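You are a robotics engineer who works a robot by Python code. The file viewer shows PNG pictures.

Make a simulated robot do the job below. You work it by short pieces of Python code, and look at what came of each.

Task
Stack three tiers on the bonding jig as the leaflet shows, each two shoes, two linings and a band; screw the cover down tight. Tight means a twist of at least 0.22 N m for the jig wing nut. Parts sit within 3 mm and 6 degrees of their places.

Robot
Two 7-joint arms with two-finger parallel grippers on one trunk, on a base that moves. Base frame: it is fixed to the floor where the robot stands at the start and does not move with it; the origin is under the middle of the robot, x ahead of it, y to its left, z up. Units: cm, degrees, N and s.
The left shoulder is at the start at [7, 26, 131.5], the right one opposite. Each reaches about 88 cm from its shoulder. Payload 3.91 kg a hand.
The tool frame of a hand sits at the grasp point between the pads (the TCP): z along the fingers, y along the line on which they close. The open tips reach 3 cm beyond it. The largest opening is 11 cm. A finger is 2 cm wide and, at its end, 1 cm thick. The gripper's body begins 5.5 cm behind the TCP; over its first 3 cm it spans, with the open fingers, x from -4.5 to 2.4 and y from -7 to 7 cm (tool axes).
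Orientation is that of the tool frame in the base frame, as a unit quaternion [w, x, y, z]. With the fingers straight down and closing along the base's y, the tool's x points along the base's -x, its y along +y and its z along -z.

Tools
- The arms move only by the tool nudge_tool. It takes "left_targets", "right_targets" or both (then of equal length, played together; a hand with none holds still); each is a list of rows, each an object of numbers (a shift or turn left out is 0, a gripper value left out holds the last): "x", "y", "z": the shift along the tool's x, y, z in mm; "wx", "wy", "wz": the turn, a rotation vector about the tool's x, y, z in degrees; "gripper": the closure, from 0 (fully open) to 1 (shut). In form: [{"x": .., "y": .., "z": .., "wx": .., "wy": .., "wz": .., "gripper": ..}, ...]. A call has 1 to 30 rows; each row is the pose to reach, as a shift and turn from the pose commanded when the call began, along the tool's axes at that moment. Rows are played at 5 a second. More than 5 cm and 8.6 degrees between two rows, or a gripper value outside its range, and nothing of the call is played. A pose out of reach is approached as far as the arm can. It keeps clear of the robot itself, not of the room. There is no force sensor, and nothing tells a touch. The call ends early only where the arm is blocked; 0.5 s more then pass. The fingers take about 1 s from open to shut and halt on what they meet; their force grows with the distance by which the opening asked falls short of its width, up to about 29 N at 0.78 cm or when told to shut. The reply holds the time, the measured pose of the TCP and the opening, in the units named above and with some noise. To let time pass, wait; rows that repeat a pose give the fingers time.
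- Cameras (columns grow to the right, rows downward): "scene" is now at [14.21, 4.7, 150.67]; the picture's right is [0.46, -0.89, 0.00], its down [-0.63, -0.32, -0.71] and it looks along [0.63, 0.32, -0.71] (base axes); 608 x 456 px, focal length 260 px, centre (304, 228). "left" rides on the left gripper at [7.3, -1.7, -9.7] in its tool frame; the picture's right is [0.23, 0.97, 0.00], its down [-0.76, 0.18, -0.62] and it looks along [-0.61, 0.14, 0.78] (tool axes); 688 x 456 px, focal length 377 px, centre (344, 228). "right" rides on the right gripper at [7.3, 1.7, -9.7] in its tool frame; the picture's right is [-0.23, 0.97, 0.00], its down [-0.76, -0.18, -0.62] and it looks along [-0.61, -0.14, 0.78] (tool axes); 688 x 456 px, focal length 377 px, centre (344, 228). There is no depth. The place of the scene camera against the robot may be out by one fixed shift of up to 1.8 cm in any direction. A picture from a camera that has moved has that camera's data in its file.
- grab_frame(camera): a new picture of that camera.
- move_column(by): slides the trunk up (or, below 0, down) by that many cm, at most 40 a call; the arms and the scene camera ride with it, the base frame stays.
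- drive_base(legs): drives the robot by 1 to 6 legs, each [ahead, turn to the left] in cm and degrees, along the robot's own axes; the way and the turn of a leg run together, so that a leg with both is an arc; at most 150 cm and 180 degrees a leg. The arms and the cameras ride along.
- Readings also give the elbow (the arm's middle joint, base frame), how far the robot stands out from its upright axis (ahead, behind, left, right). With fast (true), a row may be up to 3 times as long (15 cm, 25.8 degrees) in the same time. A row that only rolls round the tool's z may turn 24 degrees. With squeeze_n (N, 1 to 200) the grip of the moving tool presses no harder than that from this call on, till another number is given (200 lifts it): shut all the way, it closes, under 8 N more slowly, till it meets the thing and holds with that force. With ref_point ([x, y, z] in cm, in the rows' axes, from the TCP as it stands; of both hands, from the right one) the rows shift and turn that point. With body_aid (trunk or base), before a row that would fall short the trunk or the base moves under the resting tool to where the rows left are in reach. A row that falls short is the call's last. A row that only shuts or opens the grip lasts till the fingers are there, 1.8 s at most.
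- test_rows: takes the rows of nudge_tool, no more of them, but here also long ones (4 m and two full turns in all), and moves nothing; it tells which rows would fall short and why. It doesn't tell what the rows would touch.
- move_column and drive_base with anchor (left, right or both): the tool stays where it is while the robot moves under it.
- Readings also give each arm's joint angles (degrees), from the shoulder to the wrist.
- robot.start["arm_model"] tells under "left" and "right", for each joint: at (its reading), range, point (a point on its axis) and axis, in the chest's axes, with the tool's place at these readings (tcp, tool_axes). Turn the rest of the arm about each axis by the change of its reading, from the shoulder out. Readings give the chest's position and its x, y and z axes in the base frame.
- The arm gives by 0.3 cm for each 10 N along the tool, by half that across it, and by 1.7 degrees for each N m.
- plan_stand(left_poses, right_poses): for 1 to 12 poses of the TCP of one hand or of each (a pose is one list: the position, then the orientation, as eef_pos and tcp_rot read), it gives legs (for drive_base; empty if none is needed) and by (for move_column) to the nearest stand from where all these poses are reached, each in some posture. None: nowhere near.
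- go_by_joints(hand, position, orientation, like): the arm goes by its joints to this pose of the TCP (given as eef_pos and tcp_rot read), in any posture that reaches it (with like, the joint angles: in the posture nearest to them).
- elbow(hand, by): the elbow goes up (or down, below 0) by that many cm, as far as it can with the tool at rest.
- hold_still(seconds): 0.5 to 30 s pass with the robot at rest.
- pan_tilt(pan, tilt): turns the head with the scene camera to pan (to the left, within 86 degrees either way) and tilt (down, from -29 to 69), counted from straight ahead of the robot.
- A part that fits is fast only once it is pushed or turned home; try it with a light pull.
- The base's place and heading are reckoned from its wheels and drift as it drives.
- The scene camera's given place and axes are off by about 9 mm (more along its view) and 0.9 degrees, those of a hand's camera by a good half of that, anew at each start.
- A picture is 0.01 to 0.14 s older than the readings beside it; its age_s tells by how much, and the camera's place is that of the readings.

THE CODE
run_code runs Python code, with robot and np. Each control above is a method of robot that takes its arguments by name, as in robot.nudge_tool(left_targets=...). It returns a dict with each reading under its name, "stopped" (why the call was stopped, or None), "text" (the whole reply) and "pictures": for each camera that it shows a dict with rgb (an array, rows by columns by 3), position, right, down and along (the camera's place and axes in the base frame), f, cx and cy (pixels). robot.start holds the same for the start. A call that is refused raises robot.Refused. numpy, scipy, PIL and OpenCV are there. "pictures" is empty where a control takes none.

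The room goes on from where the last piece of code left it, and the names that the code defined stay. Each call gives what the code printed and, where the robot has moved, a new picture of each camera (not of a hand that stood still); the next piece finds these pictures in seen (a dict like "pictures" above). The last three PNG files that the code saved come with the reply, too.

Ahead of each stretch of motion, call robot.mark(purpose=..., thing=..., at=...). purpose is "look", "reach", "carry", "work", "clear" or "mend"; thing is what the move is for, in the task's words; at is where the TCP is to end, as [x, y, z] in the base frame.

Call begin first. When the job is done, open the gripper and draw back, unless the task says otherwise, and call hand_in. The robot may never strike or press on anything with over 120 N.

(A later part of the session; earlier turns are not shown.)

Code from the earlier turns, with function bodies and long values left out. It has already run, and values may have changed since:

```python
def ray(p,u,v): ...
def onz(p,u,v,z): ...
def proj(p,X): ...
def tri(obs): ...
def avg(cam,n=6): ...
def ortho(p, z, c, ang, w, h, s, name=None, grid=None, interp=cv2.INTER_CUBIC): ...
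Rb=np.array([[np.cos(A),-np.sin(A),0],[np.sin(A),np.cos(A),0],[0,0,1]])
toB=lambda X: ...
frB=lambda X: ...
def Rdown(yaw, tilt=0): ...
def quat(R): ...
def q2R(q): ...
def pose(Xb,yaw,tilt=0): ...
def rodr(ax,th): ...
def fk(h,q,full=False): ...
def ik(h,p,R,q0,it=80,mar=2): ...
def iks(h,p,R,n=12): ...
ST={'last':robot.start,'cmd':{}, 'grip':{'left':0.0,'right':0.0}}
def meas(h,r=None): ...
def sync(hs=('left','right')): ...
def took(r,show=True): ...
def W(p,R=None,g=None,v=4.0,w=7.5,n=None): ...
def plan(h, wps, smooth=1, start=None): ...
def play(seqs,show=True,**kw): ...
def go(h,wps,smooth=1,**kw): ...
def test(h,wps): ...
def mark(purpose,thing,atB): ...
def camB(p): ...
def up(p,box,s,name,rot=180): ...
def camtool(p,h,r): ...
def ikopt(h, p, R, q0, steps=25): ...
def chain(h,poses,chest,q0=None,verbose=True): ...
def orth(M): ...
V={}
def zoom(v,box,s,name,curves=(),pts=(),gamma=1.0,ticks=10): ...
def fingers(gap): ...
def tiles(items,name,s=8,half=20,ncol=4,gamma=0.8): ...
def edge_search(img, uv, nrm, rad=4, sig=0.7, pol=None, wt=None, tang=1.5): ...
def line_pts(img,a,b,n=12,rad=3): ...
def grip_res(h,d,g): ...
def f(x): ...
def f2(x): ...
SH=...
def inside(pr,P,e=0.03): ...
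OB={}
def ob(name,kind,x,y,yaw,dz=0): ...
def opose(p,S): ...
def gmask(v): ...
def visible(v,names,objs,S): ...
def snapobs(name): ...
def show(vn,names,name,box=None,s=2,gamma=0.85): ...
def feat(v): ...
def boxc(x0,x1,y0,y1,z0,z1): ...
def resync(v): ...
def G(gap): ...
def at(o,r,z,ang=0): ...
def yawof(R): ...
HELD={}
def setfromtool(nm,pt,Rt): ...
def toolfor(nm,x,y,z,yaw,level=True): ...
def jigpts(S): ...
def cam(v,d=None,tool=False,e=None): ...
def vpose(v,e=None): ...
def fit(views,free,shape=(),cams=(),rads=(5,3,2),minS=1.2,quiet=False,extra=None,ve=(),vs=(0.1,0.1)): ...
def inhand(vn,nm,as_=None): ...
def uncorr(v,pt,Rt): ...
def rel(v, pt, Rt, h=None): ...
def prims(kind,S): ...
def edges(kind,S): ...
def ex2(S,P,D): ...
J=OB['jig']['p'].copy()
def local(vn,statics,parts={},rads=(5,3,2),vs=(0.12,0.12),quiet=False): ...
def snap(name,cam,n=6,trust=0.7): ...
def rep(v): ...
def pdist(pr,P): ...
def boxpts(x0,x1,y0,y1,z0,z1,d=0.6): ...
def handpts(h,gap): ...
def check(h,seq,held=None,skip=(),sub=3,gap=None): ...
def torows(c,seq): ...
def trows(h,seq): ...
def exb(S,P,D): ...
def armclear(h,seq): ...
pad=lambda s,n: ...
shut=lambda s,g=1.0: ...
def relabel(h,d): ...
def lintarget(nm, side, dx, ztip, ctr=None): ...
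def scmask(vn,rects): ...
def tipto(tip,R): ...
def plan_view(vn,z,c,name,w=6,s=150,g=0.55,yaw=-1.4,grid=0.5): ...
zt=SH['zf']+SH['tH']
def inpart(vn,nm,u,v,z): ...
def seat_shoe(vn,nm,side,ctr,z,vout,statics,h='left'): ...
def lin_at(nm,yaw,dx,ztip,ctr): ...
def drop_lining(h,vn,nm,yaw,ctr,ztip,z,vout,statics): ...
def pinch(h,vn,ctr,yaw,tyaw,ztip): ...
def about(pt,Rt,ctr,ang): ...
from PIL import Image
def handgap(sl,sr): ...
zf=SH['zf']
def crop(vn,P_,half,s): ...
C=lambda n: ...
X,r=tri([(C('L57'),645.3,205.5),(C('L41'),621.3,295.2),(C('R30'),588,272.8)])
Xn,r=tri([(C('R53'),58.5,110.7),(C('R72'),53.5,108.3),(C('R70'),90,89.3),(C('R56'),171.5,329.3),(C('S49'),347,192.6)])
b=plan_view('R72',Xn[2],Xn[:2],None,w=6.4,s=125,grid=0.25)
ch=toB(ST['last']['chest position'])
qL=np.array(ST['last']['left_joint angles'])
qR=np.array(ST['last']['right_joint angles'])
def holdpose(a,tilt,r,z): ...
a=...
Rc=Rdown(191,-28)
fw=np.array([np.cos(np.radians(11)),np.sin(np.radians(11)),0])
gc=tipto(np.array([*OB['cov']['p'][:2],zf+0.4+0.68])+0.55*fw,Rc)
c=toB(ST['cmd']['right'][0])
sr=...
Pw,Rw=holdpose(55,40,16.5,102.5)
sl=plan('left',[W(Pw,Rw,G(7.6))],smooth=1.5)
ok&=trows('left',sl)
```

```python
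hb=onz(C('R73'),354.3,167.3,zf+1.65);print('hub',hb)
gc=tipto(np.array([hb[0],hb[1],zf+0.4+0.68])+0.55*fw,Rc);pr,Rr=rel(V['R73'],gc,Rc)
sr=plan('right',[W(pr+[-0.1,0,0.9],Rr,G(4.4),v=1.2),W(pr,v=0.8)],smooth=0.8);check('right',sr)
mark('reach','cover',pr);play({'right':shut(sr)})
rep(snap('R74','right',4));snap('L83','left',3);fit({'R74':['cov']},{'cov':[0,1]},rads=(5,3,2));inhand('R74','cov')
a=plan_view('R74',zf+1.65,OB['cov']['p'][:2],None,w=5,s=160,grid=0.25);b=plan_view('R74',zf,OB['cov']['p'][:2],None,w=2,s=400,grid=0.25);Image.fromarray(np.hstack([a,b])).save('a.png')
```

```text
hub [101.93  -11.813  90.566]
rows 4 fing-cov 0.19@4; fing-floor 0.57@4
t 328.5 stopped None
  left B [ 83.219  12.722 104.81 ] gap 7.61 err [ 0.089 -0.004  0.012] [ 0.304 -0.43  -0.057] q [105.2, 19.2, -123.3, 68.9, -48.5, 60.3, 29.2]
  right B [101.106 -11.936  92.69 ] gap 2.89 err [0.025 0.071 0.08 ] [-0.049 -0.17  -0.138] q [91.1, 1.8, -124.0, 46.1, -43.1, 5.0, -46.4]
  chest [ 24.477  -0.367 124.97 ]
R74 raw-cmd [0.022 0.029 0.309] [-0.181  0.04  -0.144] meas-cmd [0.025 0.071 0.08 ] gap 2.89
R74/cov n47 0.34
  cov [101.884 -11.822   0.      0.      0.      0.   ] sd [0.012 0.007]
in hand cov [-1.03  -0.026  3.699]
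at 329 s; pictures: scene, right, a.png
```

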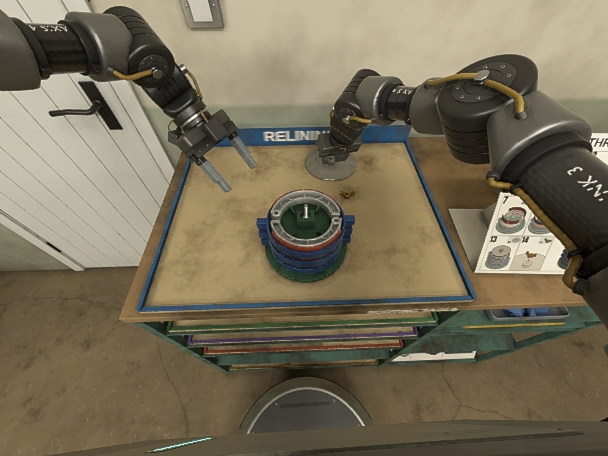

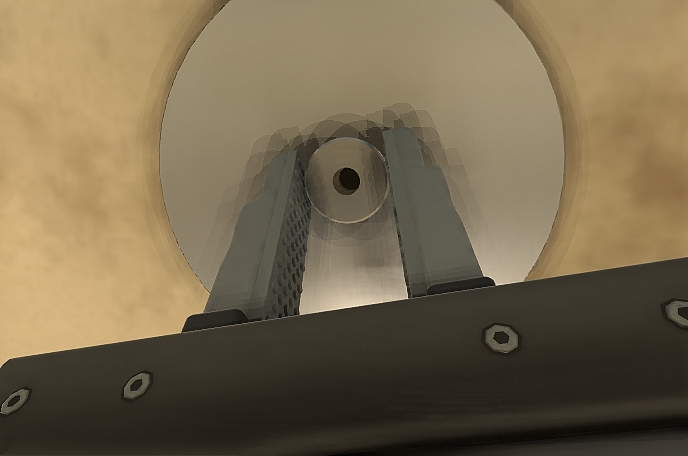

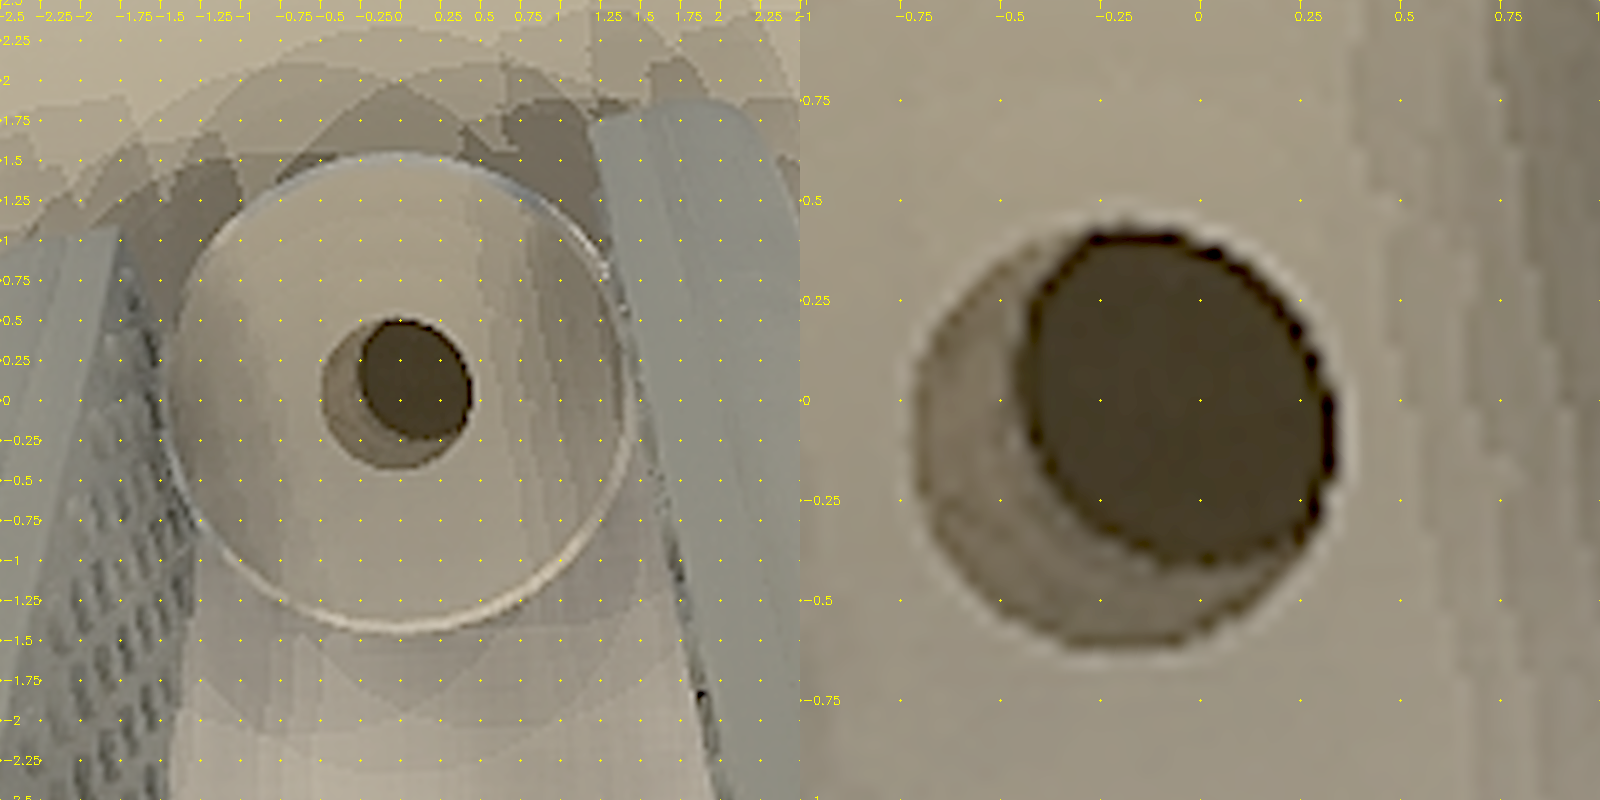

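```python
OB['cov']['p'][0]+=0.04;inhand('R74','cov')
c=toB(ST['cmd']['right'][0]);pt,Rt=toolfor('cov',72.53,-2.45,zt+0.55,268.6-191);print(pt,yawof(Rt))
sr=plan('right',[W(c+[-0.2,0,2.0],None,v=2),W(c+[-4,0.5,8],Rdown(200,-28)),W([85,-8,108.5],Rdown(236,-28)),W(pt+[0.9,-0.4,0.9],Rt),W(pt,v=1.0)],smooth=1.5)
check('right',sr,'cov');l0=(ST['cmd']['left'][0],ST['cmd']['left'][1],ST['grip']['left']);handgap([l0],sr);armclear('right',sr)
Q=np.vstack(list(handpts('left',7.6).values()))@(Rb.T@l0[1]).T+toB(l0[0])
print('cover to left hand',min(np.hypot(np.maximum(np.hypot(*(Q[:,:2]-(toB(p)+Rb.T@R@HELD['cov'][0])[:2]).T)-7.75,0),Q[:,2]-(toB(p)+Rb.T@R@HELD['cov'][0])[2]).min() for p,R,g in sr))
if trows('right',sr):
    mark('carry','cover',pt);play({'right':sr})
    rep(snap('R75','right',5));snap('L84','left',5);V['L84']['e']=V['L82']['e'].copy();snap('S53','scene',8)
    setfromtool('cov',*vpose(V['R75']));print(OB['cov']['p'])
    a=plan_view('R75',zt,OB['cov']['p'][:2],None,w=2,s=400,grid=0.25);b=plan_view('R75',zf+OB['cov']['p'][2]+1.65,OB['cov']['p'][:2],None,w=2,s=400,grid=0.25);Image.fromarray(np.hstack([a,b])).save('a.png')
    show('L84',['cov','jig','b3'],'b.png',box=(190,130,450,320),s=5);show('S53',['cov','jig','b1','b2','b3'],'c.png',box=(250,160,360,290),s=7)
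```

```text
in hand cov [-0.995 -0.019  3.717]
[ 72.516  -3.303 107.618] -91.4975728649734
rows 15 held-floor 0.14@1; fing-floor 0.80@1; held-back 0.98@1; held-jigpost 1.45@11
hand gap (13.2, 9)
arm axis to leaflet 15.9 q [ 109.   23. -106.  112.  -47.   11.  -83.] margin 32
cover to left hand 6.569110841470923
every row is in reach
t 331.8 stopped None
  left B [ 83.206  12.717 104.84 ] gap 7.61 err [ 0.076 -0.009  0.042] [ 0.304 -0.43  -0.057] q [105.4, 19.2, -123.2, 69.0, -48.6, 60.4, 29.2]
  right B [ 72.591  -3.159 107.87 ] gap 2.89 err [0.075 0.144 0.252] [-0.1   -0.222 -0.175] q [115.8, 19.9, -115.7, 112.6, -37.3, 13.1, -80.8]
  chest [ 24.555  -0.315 124.82 ]
R75 raw-cmd [0.273 0.097 0.343] [-0.25  -0.196  0.041] meas-cmd [0.075 0.144 0.252] gap 2.89
[72.595 -2.43  15.036 77.641 -0.25  -0.197]
at 332 s; pictures: scene, right, a.png, b.png, c.png
```

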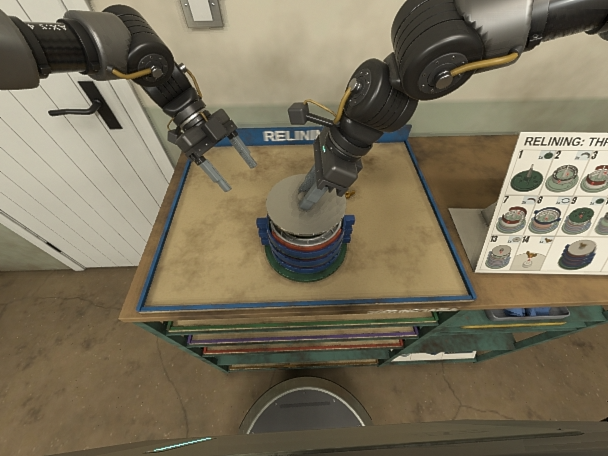

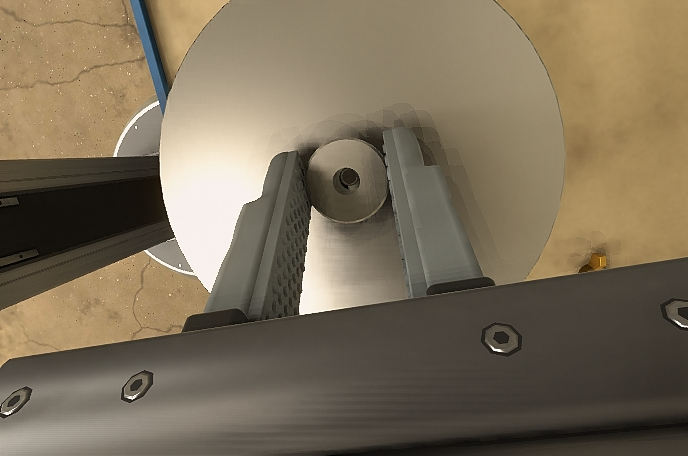

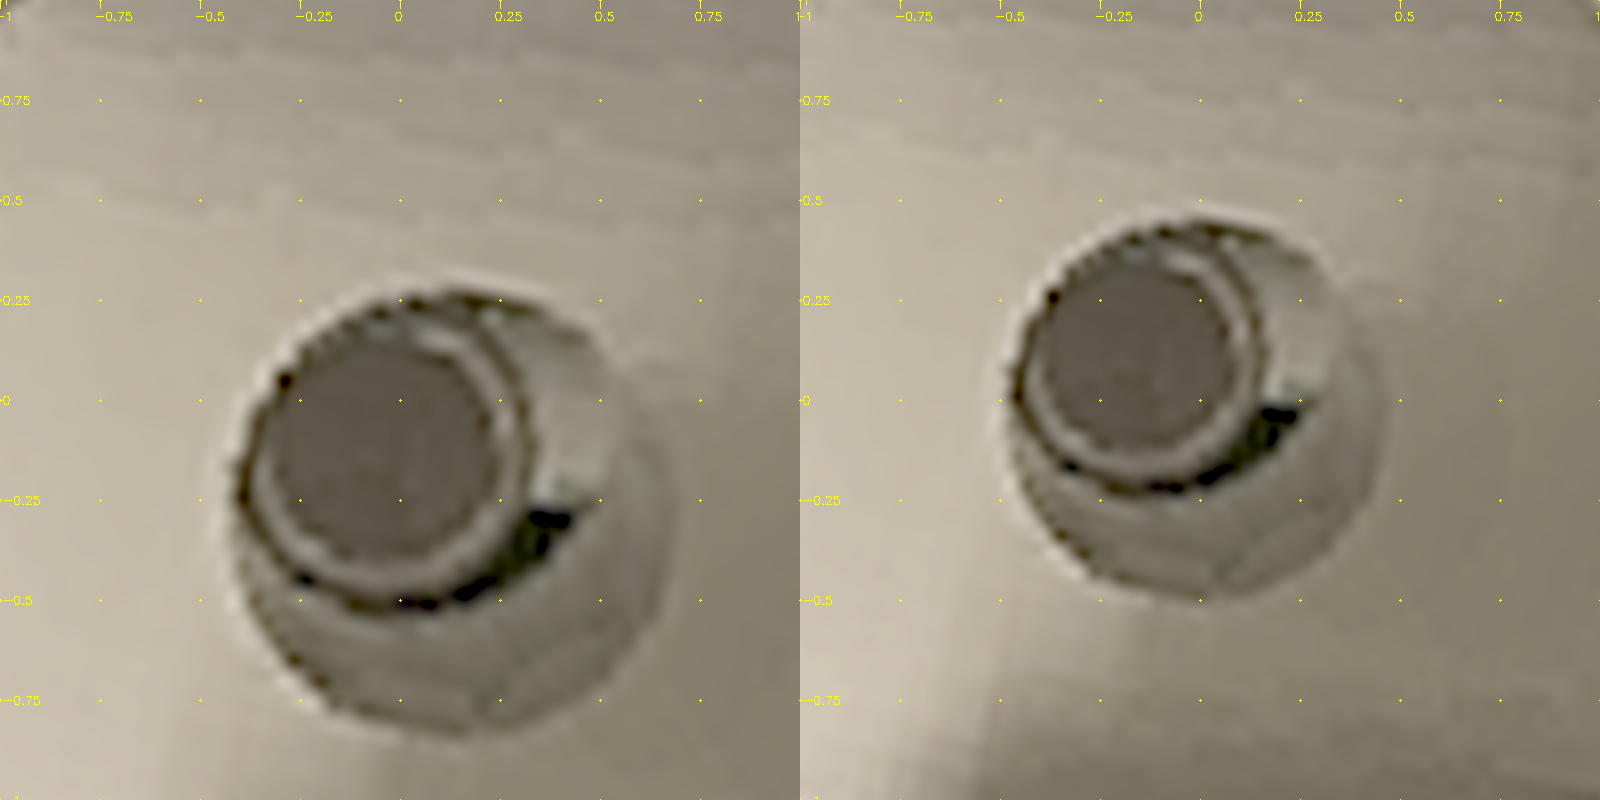

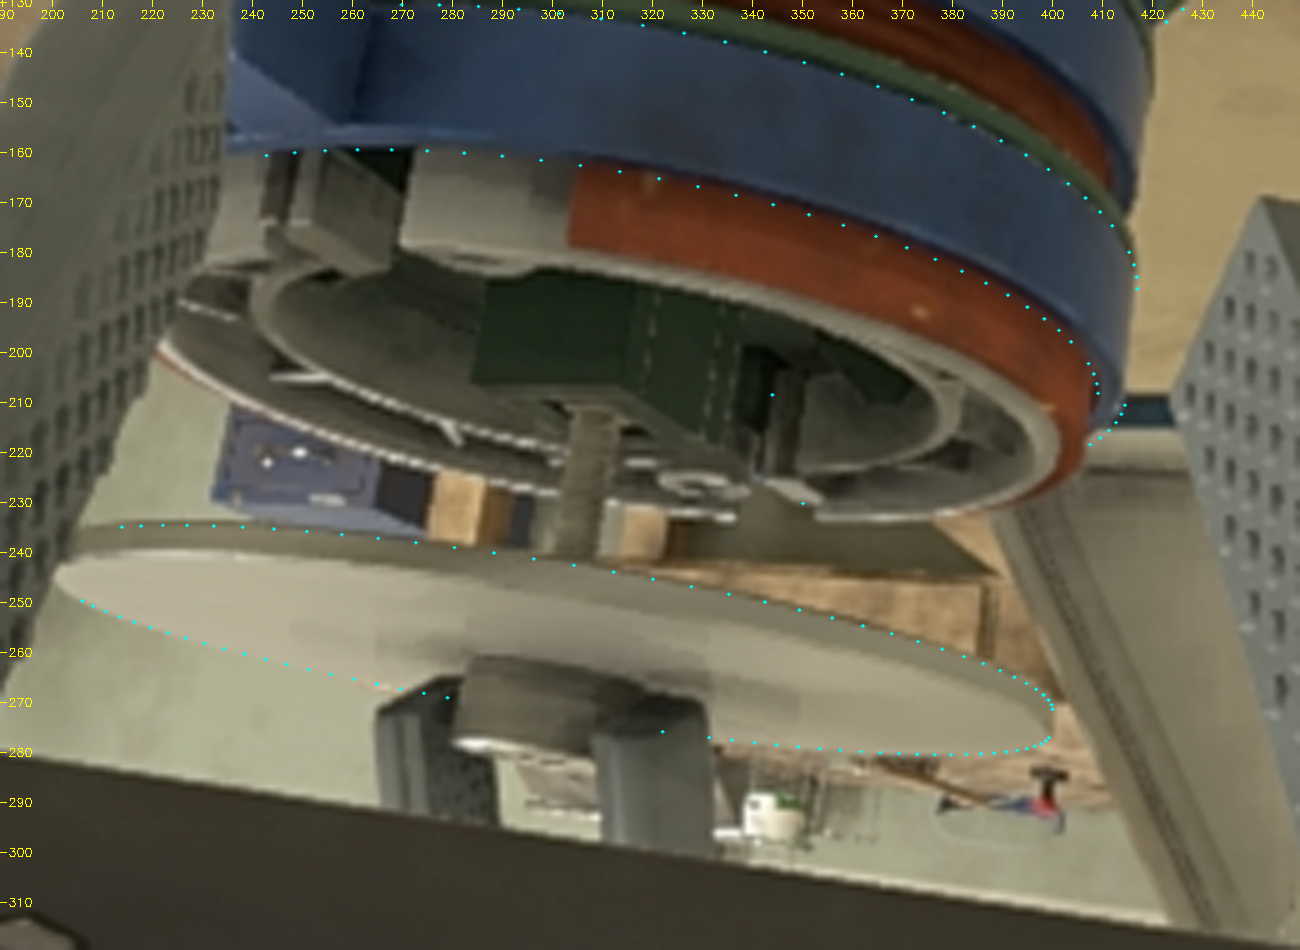

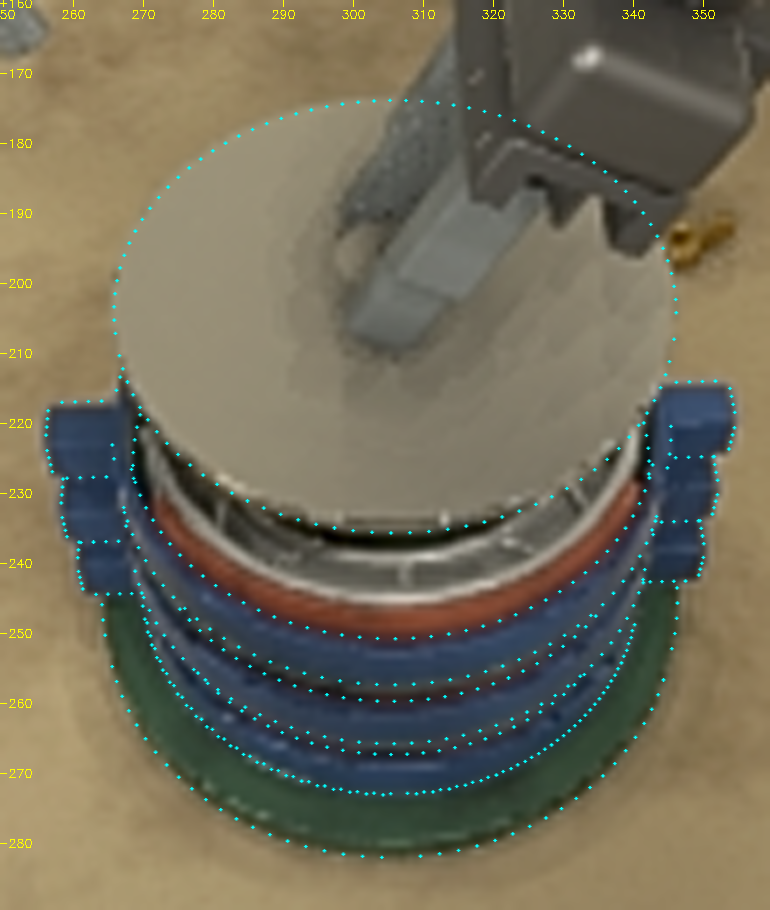

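```python
c=toB(ST['cmd']['right'][0]);mark('carry','cover',c+[-0.1,0.035,-3.8])
go('right',[W(c+[-0.10,0.035,-0.4],n=1.5),W(None,n=0.5)],smooth=0,show=False)
rep(snap('R76','right',4));setfromtool('cov',*vpose(V['R76']));print(OB['cov']['p'])
a=plan_view('R76',zt,OB['cov']['p'][:2],None,w=2,s=400,grid=0.25);b=plan_view('R76',zf+OB['cov']['p'][2]+1.65,OB['cov']['p'][:2],None,w=2,s=400,grid=0.25);Image.fromarray(np.hstack([a,b])).save('a.png')
```

```text
R76 raw-cmd [0.341 0.053 0.42 ] [-0.181 -0.233 -0.123] meas-cmd [0.134 0.237 0.142] gap 2.89
[72.518 -2.383 14.632 77.477 -0.181 -0.232]
at 333 s; pictures: scene, right, a.png
```

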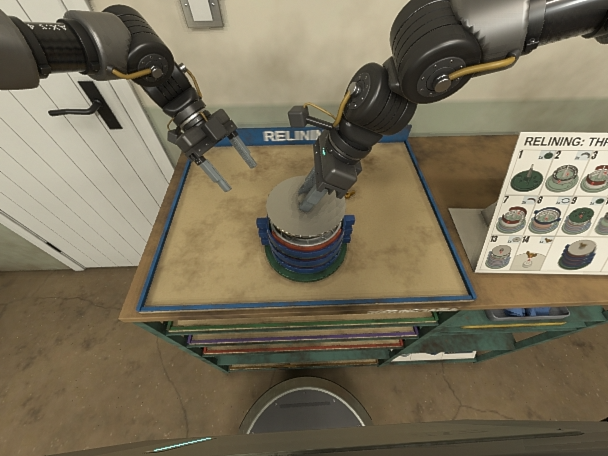

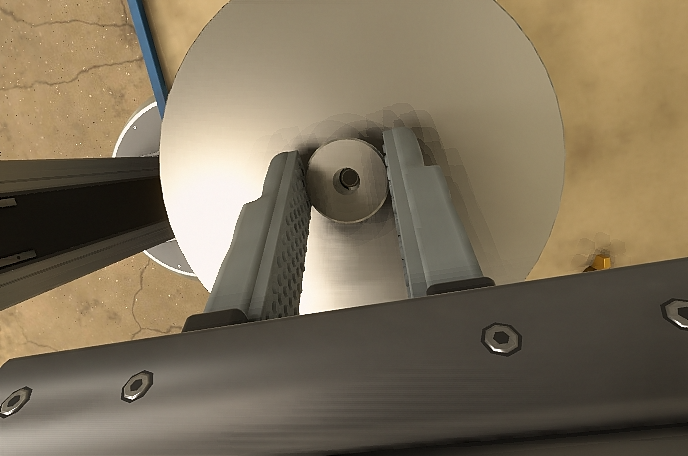

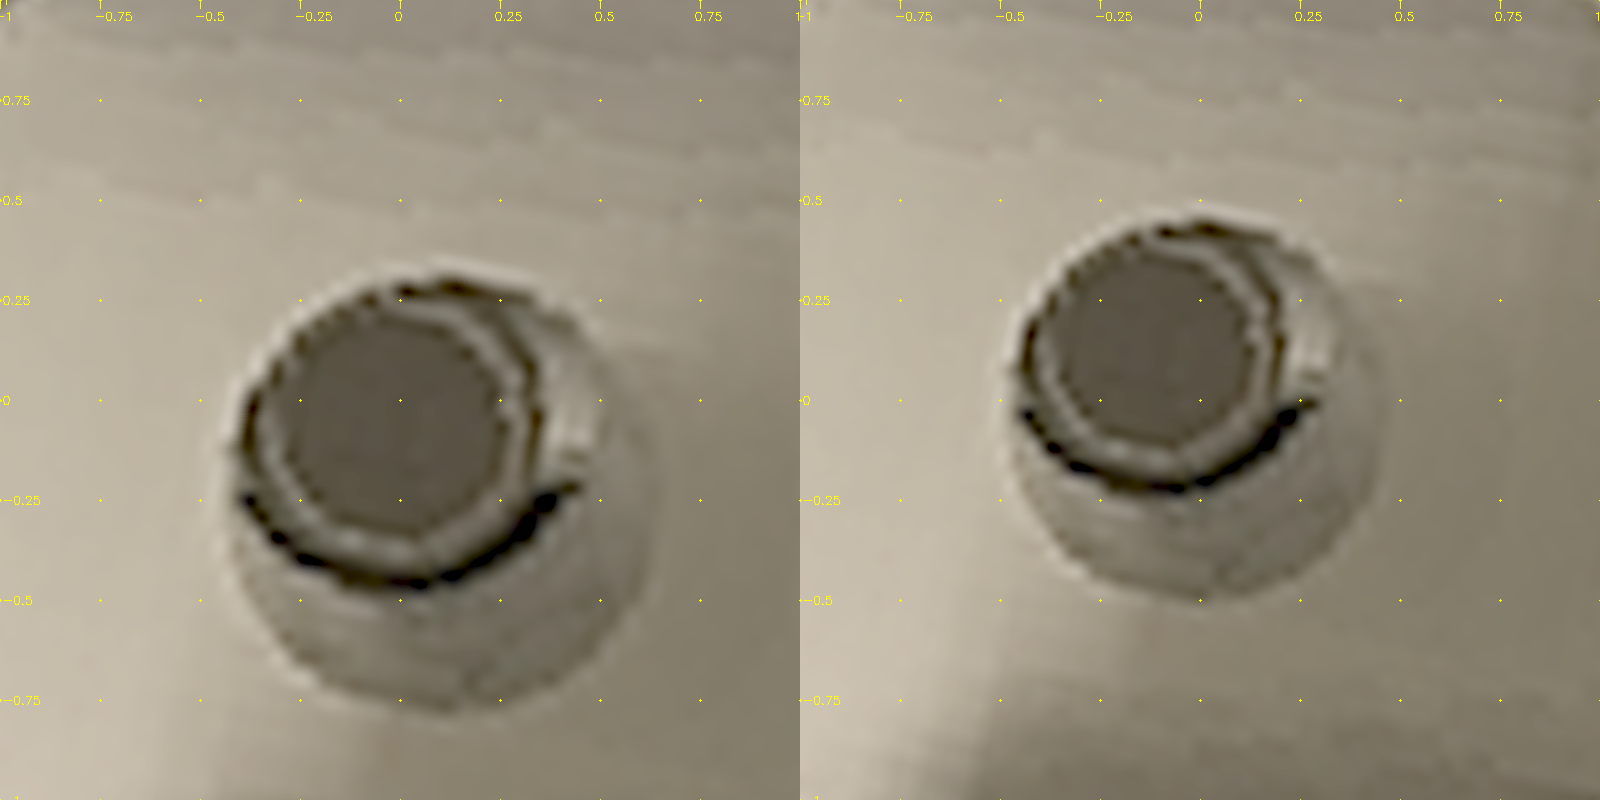

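```python
c=toB(ST['cmd']['right'][0]);d=np.array([-0.04,0,0])
go('right',[W(c+d+[0,0,-0.8],v=0.35)],smooth=0.5,show=False)
e=toB(meas('right')[0]-ST['cmd']['right'][0]);print('err',e)
if e[2]<0.4:
    go('right',[W(c+d+[0,0,-2.8],v=0.6),W(c+d+[0,0,-3.4],v=0.35),W(None,n=0.6)],smooth=0.6,show=False)
    print('err',toB(meas('right')[0]-ST['cmd']['right'][0]))
rep(snap('R77','right',3));snap('L85','left',4);V['L85']['e']=V['L82']['e'].copy();setfromtool('cov',*vpose(V['R77']));print(OB['cov']['p'])
fit({'L85':['cov','jig','b1','b2','b3']},{'cov':[2,4,5]},ve=['L85'],rads=(4,2),vs=(0.1,0.1))
show('L85',['cov','jig','b3'],'b.png',box=(190,130,450,320),s=5);plan_view('R77',zf+OB['cov']['p'][2]+1.65,OB['cov']['p'][:2],'a.png',w=4,s=200,grid=0.25);
```

```text
err [ 0.111  0.243 -0.058]
err [0.109 0.091 0.232]
R77 raw-cmd [0.027 0.08  0.498] [-0.111 -0.194 -0.149] meas-cmd [0.109 0.091 0.232] gap 2.89
[72.425 -2.397 11.258 77.451 -0.111 -0.194]
L85/cov n70 0.17  L85/jig n95 0.20  L85/b1 n87 0.32  L85/b2 n84 0.53  L85/b3 n72 0.39
  cov [72.425 -2.397 11.386 77.451 -0.551 -0.179] sd [0.018 0.138 0.133]
  L85 [ 0.072  0.039  0.047  0.035 -0.103 -0.038]
at 335 s; pictures: scene, right, b.png, a.png
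```

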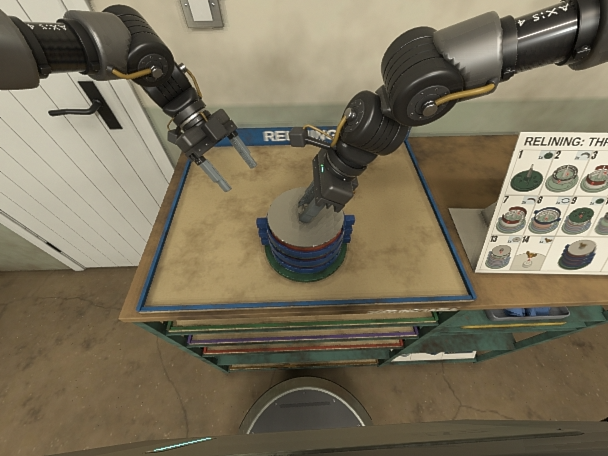

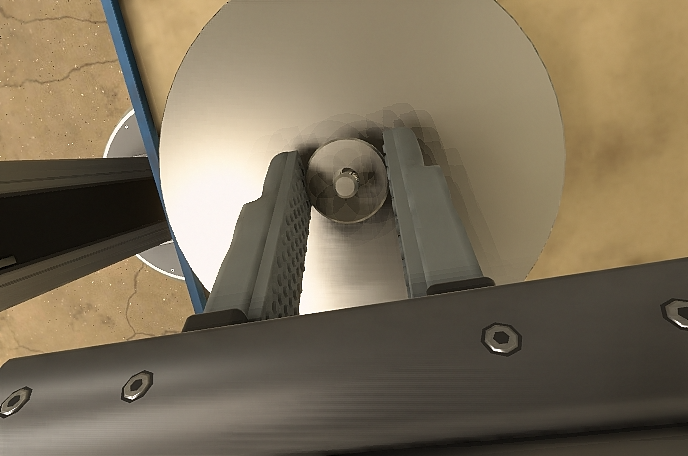

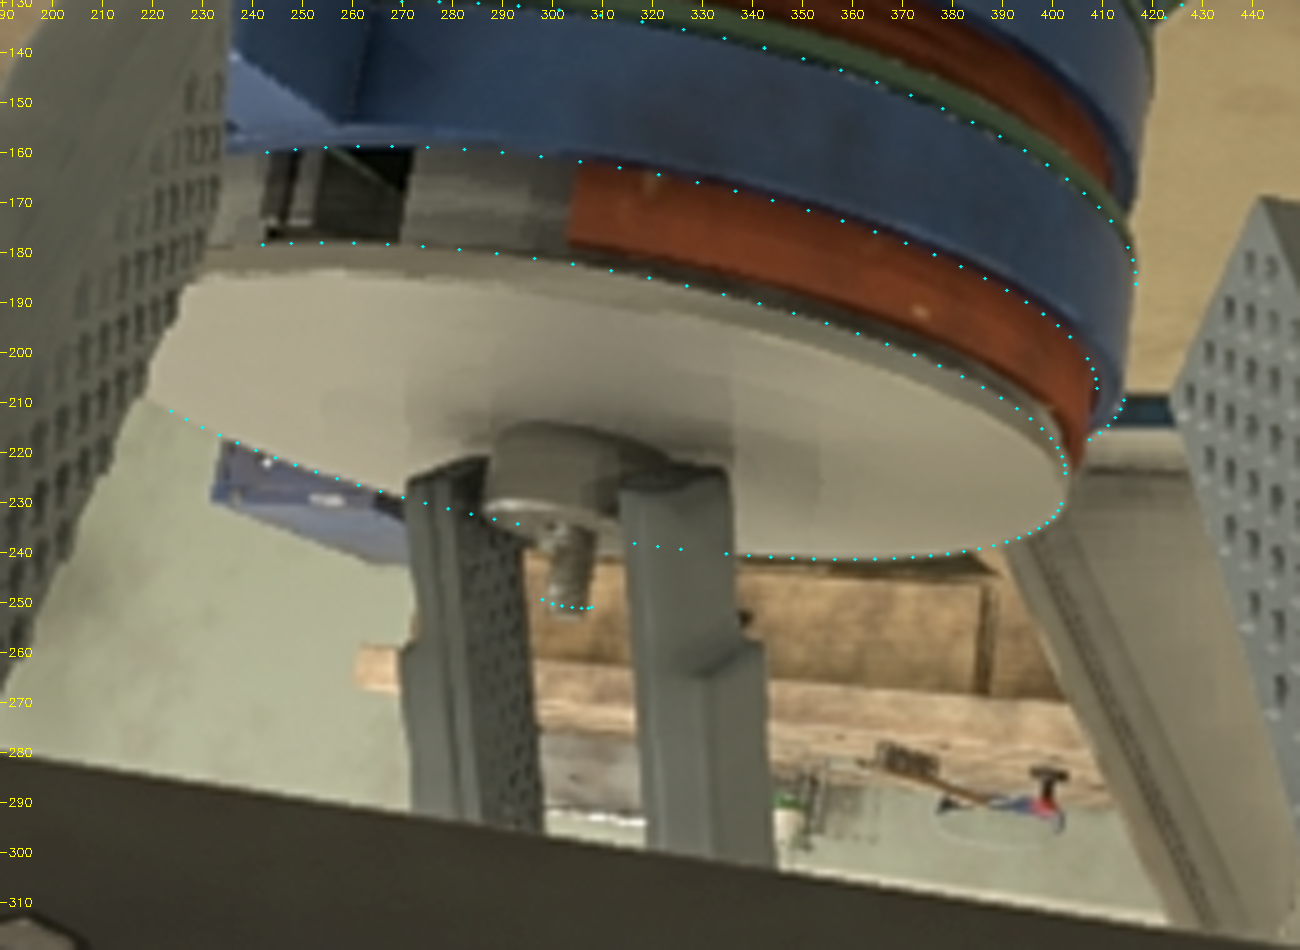

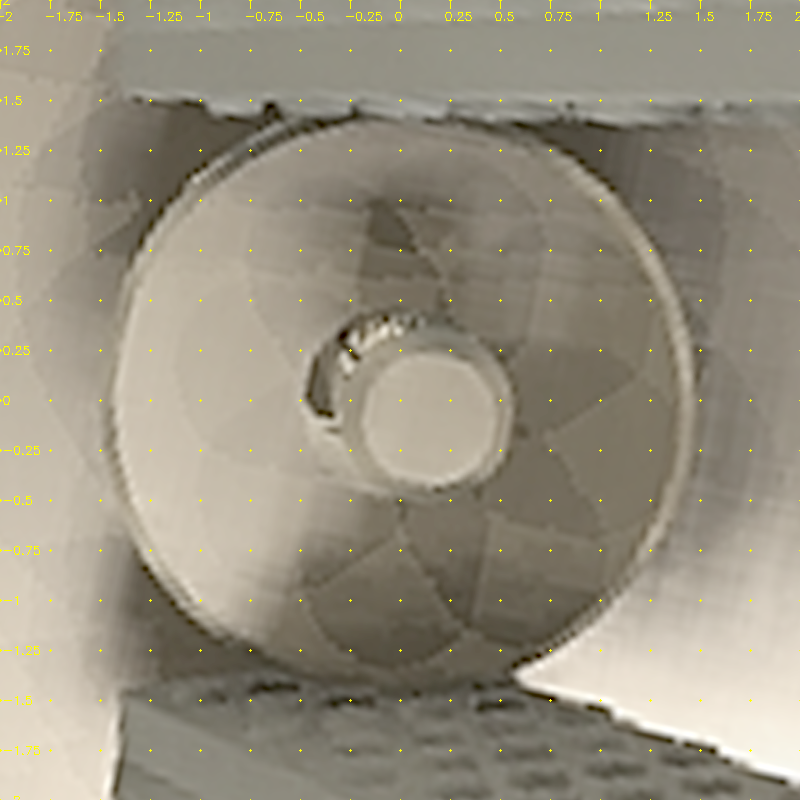

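```python
c=toB(ST['cmd']['right'][0]);mark('clear','cover',c+[0,-1.5,4])
go('right',[W(None,None,G(4.2),n=1.5)],smooth=0,show=False)
rep(snap('R78','right',3))
OB['cov']['p']=np.array([72.55,-2.38,11.3,0,0,0])
N0=np.array([87.72,-14.66,zf]);gn=N0+[0,0,0.25+3];Rn=Rdown(268.6)
sr=plan('right',[W(c+[0,-0.8,1.8],None,v=1.8),W(c+[0.3,-3.0,3.4],Rdown(268.6,-25),v=3),W([84,-13.5,104],Rdown(268.6,-6),G(3.6)),W(gn+[0,0,6],Rn,G(3.4)),W(gn+[0,0,2.6],Rn,G(3.4),v=2.5)],smooth=1.3)
check('right',sr);handgap([l0],sr);armclear('right',sr)
if trows('right',sr+plan('right',[W(gn)],start=sr[-1])):
    mark('reach','wing nut',gn);play({'right':sr})
    rep(snap('R79','right',5));snap('L86','left',6);V['L86']['e']=V['L85']['e'].copy();snap('S54','scene',8)
    fit({'L86':['cov','jig','b1','b2','b3'],'S54':['cov','jig','b1','b2','b3']},{'cov':[0,1,2,4,5]},ve=['L86'],rads=(4,2),vs=(0.1,0.1))
    show('L86',['cov','jig','b3'],'b.png',box=(190,130,450,320),s=5);plan_view('R79',zf+1.0,N0[:2],'a.png',w=6.4,s=125,grid=0.25);show('S54',['cov','jig','b1','b2','b3'],'c.png',box=(250,170,360,290),s=7)
```

```text
R78 raw-cmd [0.127 0.172 0.308] [-0.056 -0.133 -0.124] meas-cmd [0.064 0.187 0.262] gap 4.19
rows 10 fing-cov 0.31@1; fing-p2 0.95@1
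hand gap (12.6, 9)
arm axis to leaflet 18.8 q [ 100.    6. -125.   65.  -63.   22. -117.] margin 21
every row is in reach
t 338.7 stopped None
  left B [ 83.068  12.603 104.98 ] gap 7.61 err [-0.062 -0.123  0.182] [ 0.2   -0.459 -0.027] q [105.5, 19.3, -123.2, 69.0, -48.7, 60.4, 29.2]
  right B [ 87.673 -14.547  95.01 ] gap 3.47 err [-0.047  0.113  0.244] [ 0.184 -0.291  0.083] q [101.2, 5.6, -127.0, 66.5, -60.3, 23.8, -115.4]
  chest [ 24.597  -0.246 124.64 ]
R79 raw-cmd [-0.001  0.041  0.497] [-0.023 -0.33   0.116] meas-cmd [-0.047  0.113  0.244] gap 3.47
L86/cov n79 0.15  L86/jig n96 0.21  L86/b1 n87 0.32  L86/b2 n84 0.60  L86/b3 n72 0.43  S54/cov n100 0.16  S54/jig n94 0.12  S54/b1 n97 0.22  S54/b2 n96 0.57  S54/b3 n128 0.21
  cov [72.513 -2.311 11.408  0.    -0.251  0.262] sd [0.021 0.029 0.017 0.131 0.126]
  L86 [ 0.062  0.058  0.058  0.04  -0.073 -0.039]
at 339 s; pictures: scene, right, b.png, a.png, c.png
```

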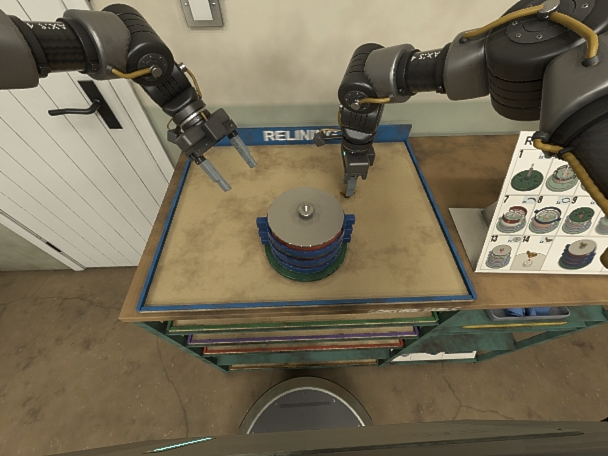

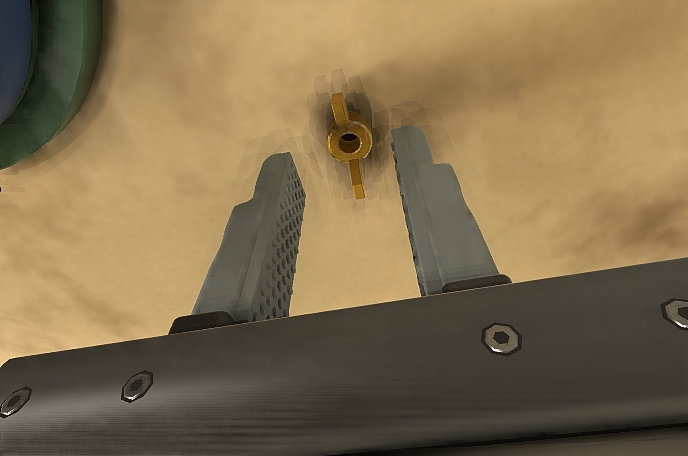

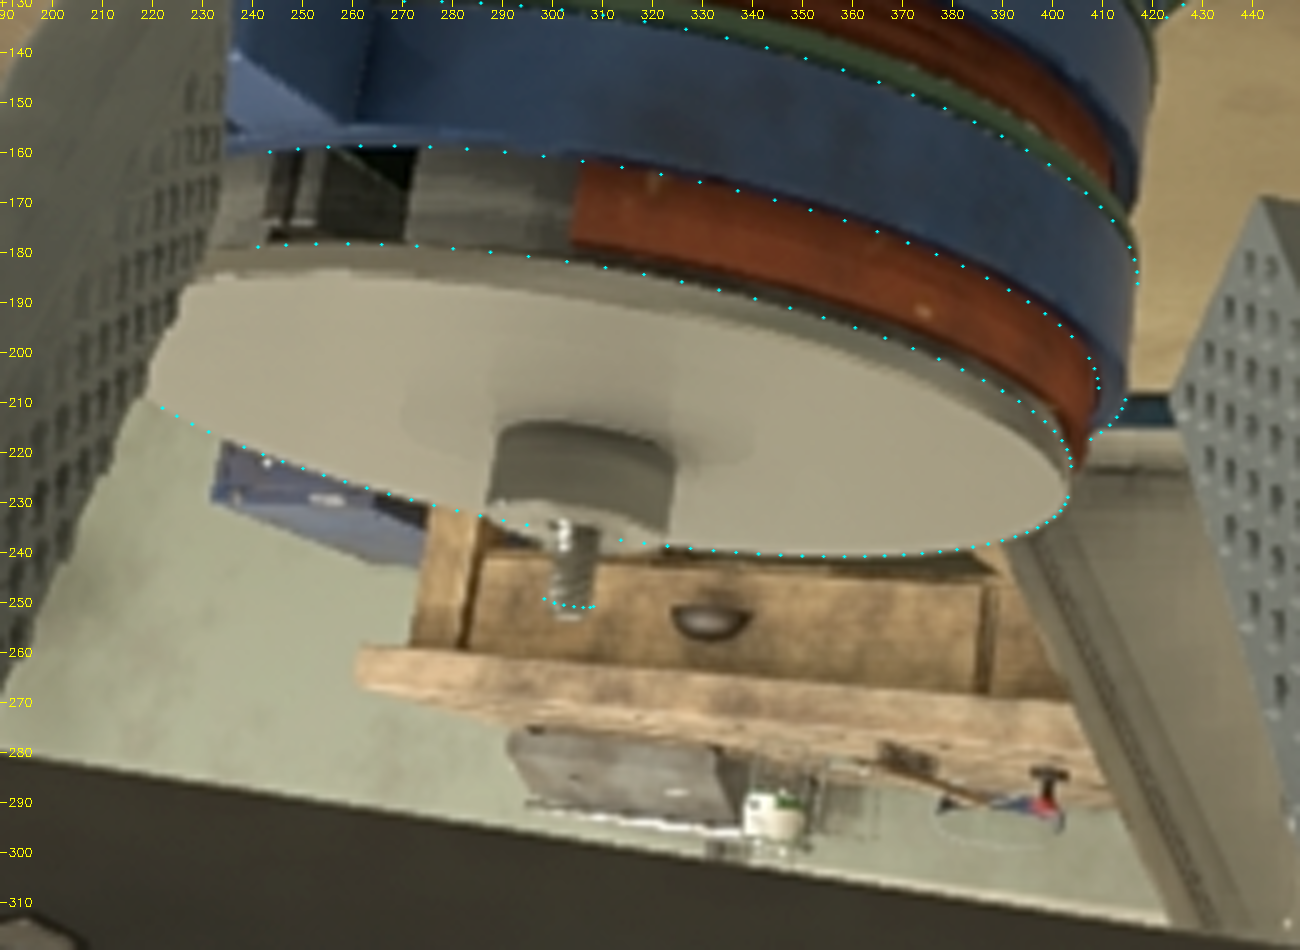

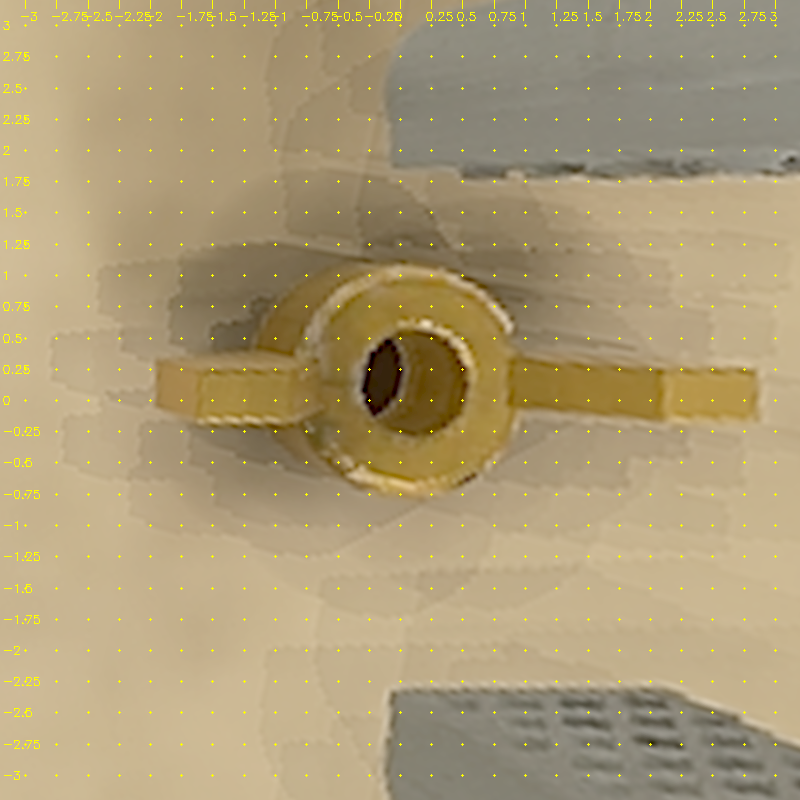

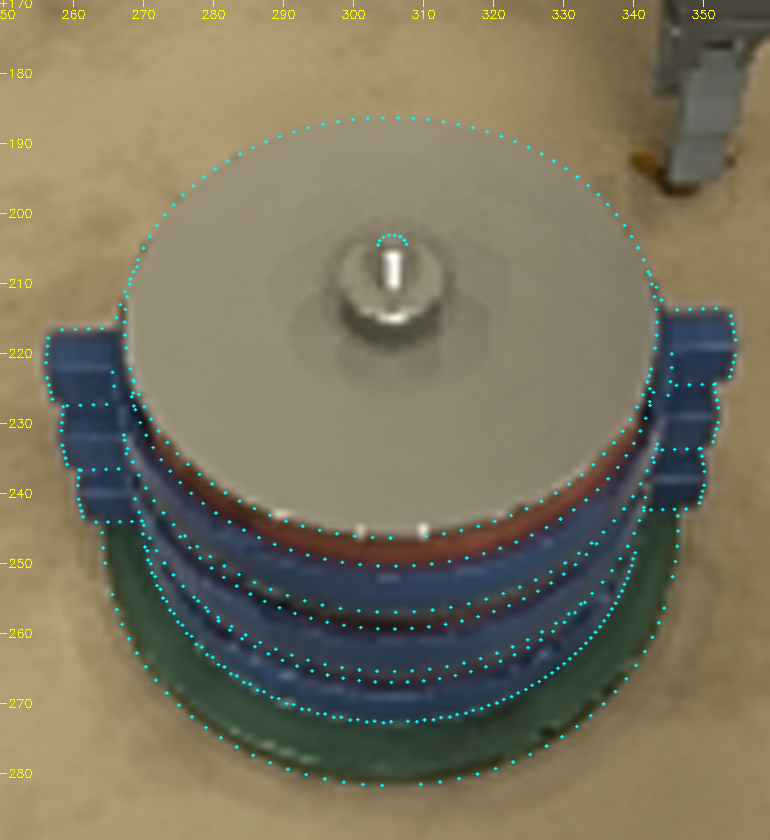

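```python
V['R79']['e']=np.array([0,0,0.08,0,0,0.])
uv=proj(C('R79'),[87.87,-14.78,zf+1.0]);V['R79']['e']*=0;uv=proj(C('R79'),[87.87,-14.78,zf+1.0]);V['R79']['e']=np.array([0,0,0.08,0,0,0.])
N1=onz(C('R79'),*uv,zf+1.0);print(N1)
pr,Rr=rel(V['R79'],np.array([N1[0],N1[1],zf+0.22+3]),Rdown(268.5))
sr=plan('right',[W(pr+[0,0,1.0],Rr,G(3.0),v=1.2),W(pr,v=0.8)],smooth=0.8);check('right',sr)
mark('reach','wing nut',pr);play({'right':shut(sr)})
rep(snap('R80','right',4));snap('L87','left',4);V['R80']['e']=V['R79']['e'].copy();V['L87']['e']=V['L86']['e'].copy()
pt_,Rt_=vpose(V['R80']);print(pt_)
plan_view('R80',zf+1.0,pt_[:2],'a.png',w=6.4,s=125,grid=0.25);zoom(V['L87'],(470,110,570,210),8,'b.png',gamma=0.7);
```

```text
[ 87.862 -14.818  89.916]
rows 4 fing-floor 0.01@4
t 340.5 stopped None
  left B [ 83.054  12.598 104.98 ] gap 7.61 err [-0.075 -0.128  0.182] [ 0.2   -0.459 -0.027] q [105.5, 19.3, -123.2, 69.0, -48.7, 60.4, 29.2]
  right B [ 87.814 -14.698  92.19 ] gap 1.79 err [-0.055  0.144  0.245] [ 0.108 -0.111 -0.209] q [98.1, 4.7, -128.2, 63.3, -58.9, 23.6, -116.2]
  chest [ 24.593  -0.255 124.64 ]
R80 raw-cmd [-0.066 -0.086  0.427] [ 0.034 -0.072 -0.146] meas-cmd [-0.055  0.144  0.245] gap 1.79
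[ 87.851 -14.833  92.125]
at 341 s; pictures: scene, right, a.png, b.png
```

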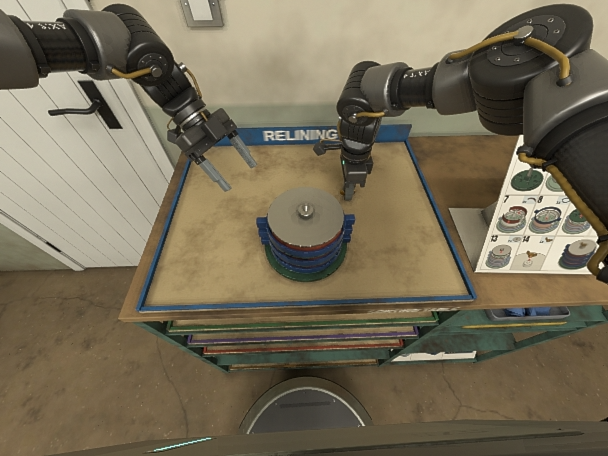

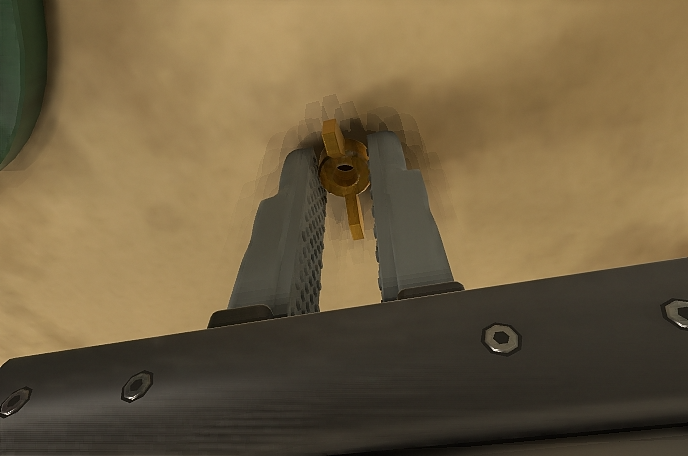

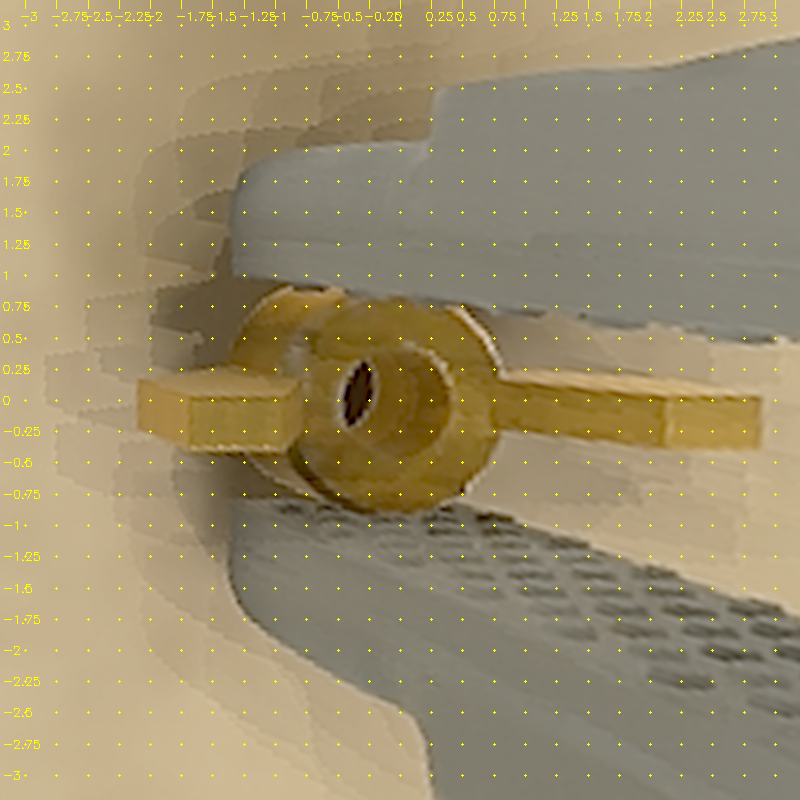

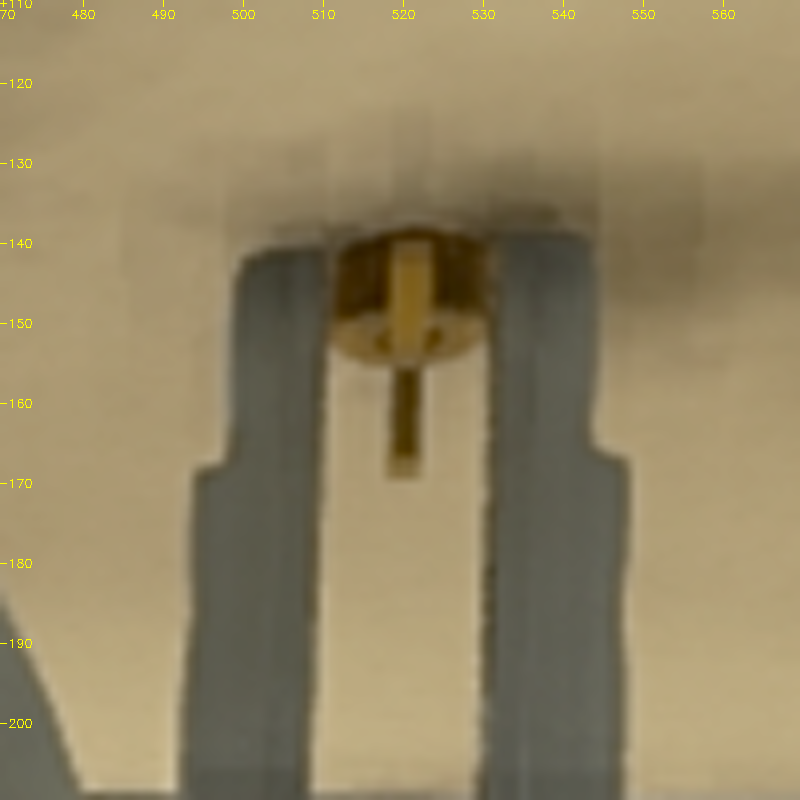

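```python
NH=np.array([0.05,0.0,3.2])
c=toB(ST['cmd']['right'][0]);Rt=Rdown(352);pt=np.array([72.47,-2.42,zt+0.55])-Rt@NH;print(pt)
sr=plan('right',[W(c+[0,0,2.5],None,v=2.5),W(c+[-1,0.8,12],Rdown(290)),W([79,-8,108],Rdown(325)),W(pt+[0.5,-0.4,1.0],Rt),W(pt,v=1.0)],smooth=1.5)
check('right',sr);handgap([l0],sr)
if trows('right',sr):
    mark('carry','wing nut',pt);play({'right':sr})
    rep(snap('R81','right',5));snap('L88','left',5);V['L88']['e']=V['L86']['e'].copy();snap('S55','scene',6)
    local('R81',['cov','b3','jig']);show('R81',['cov','jig','b3'],'c.png')
    zoom(V['R81'],(290,100,410,250),6,'a.png',gamma=0.7);zoom(V['L88'],(260,200,350,300),8,'b.png',gamma=0.7)
```

```text
[ 72.52   -2.427 107.066]
rows 15 fing-floor 0.31@1; fing-jigpost 0.75@15
hand gap (12.7, 2)
every row is in reach
t 343.9 stopped None
  left B [ 83.077  12.599 104.97 ] gap 7.61 err [-0.053 -0.127  0.172] [ 0.304 -0.43  -0.057] q [105.5, 19.3, -123.2, 69.0, -48.7, 60.4, 29.2]
  right B [ 72.681  -2.465 107.35 ] gap 1.79 err [ 0.161 -0.038  0.284] [-0.11   0.032 -0.129] q [123.3, -1.2, -120.6, 100.7, -53.5, 27.3, -160.4]
  chest [ 24.619  -0.245 124.64 ]
R81 raw-cmd [0.243 0.016 0.416] [-0.027  0.075 -0.176] meas-cmd [ 0.161 -0.038  0.284] gap 1.79
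R81/cov n49 0.24  R81/b3 n31 0.25  R81/jig n7 1.86
  R81 [-0.028 -0.012  0.088 -0.052 -0.037  0.03 ]
  true tool [ 72.552  -2.442 107.258] yaw -8.15 true-cmd [ 0.033 -0.015  0.193] [-0.079  0.038 -0.146]
at 344 s; pictures: scene, right, c.png, a.png, b.png
```

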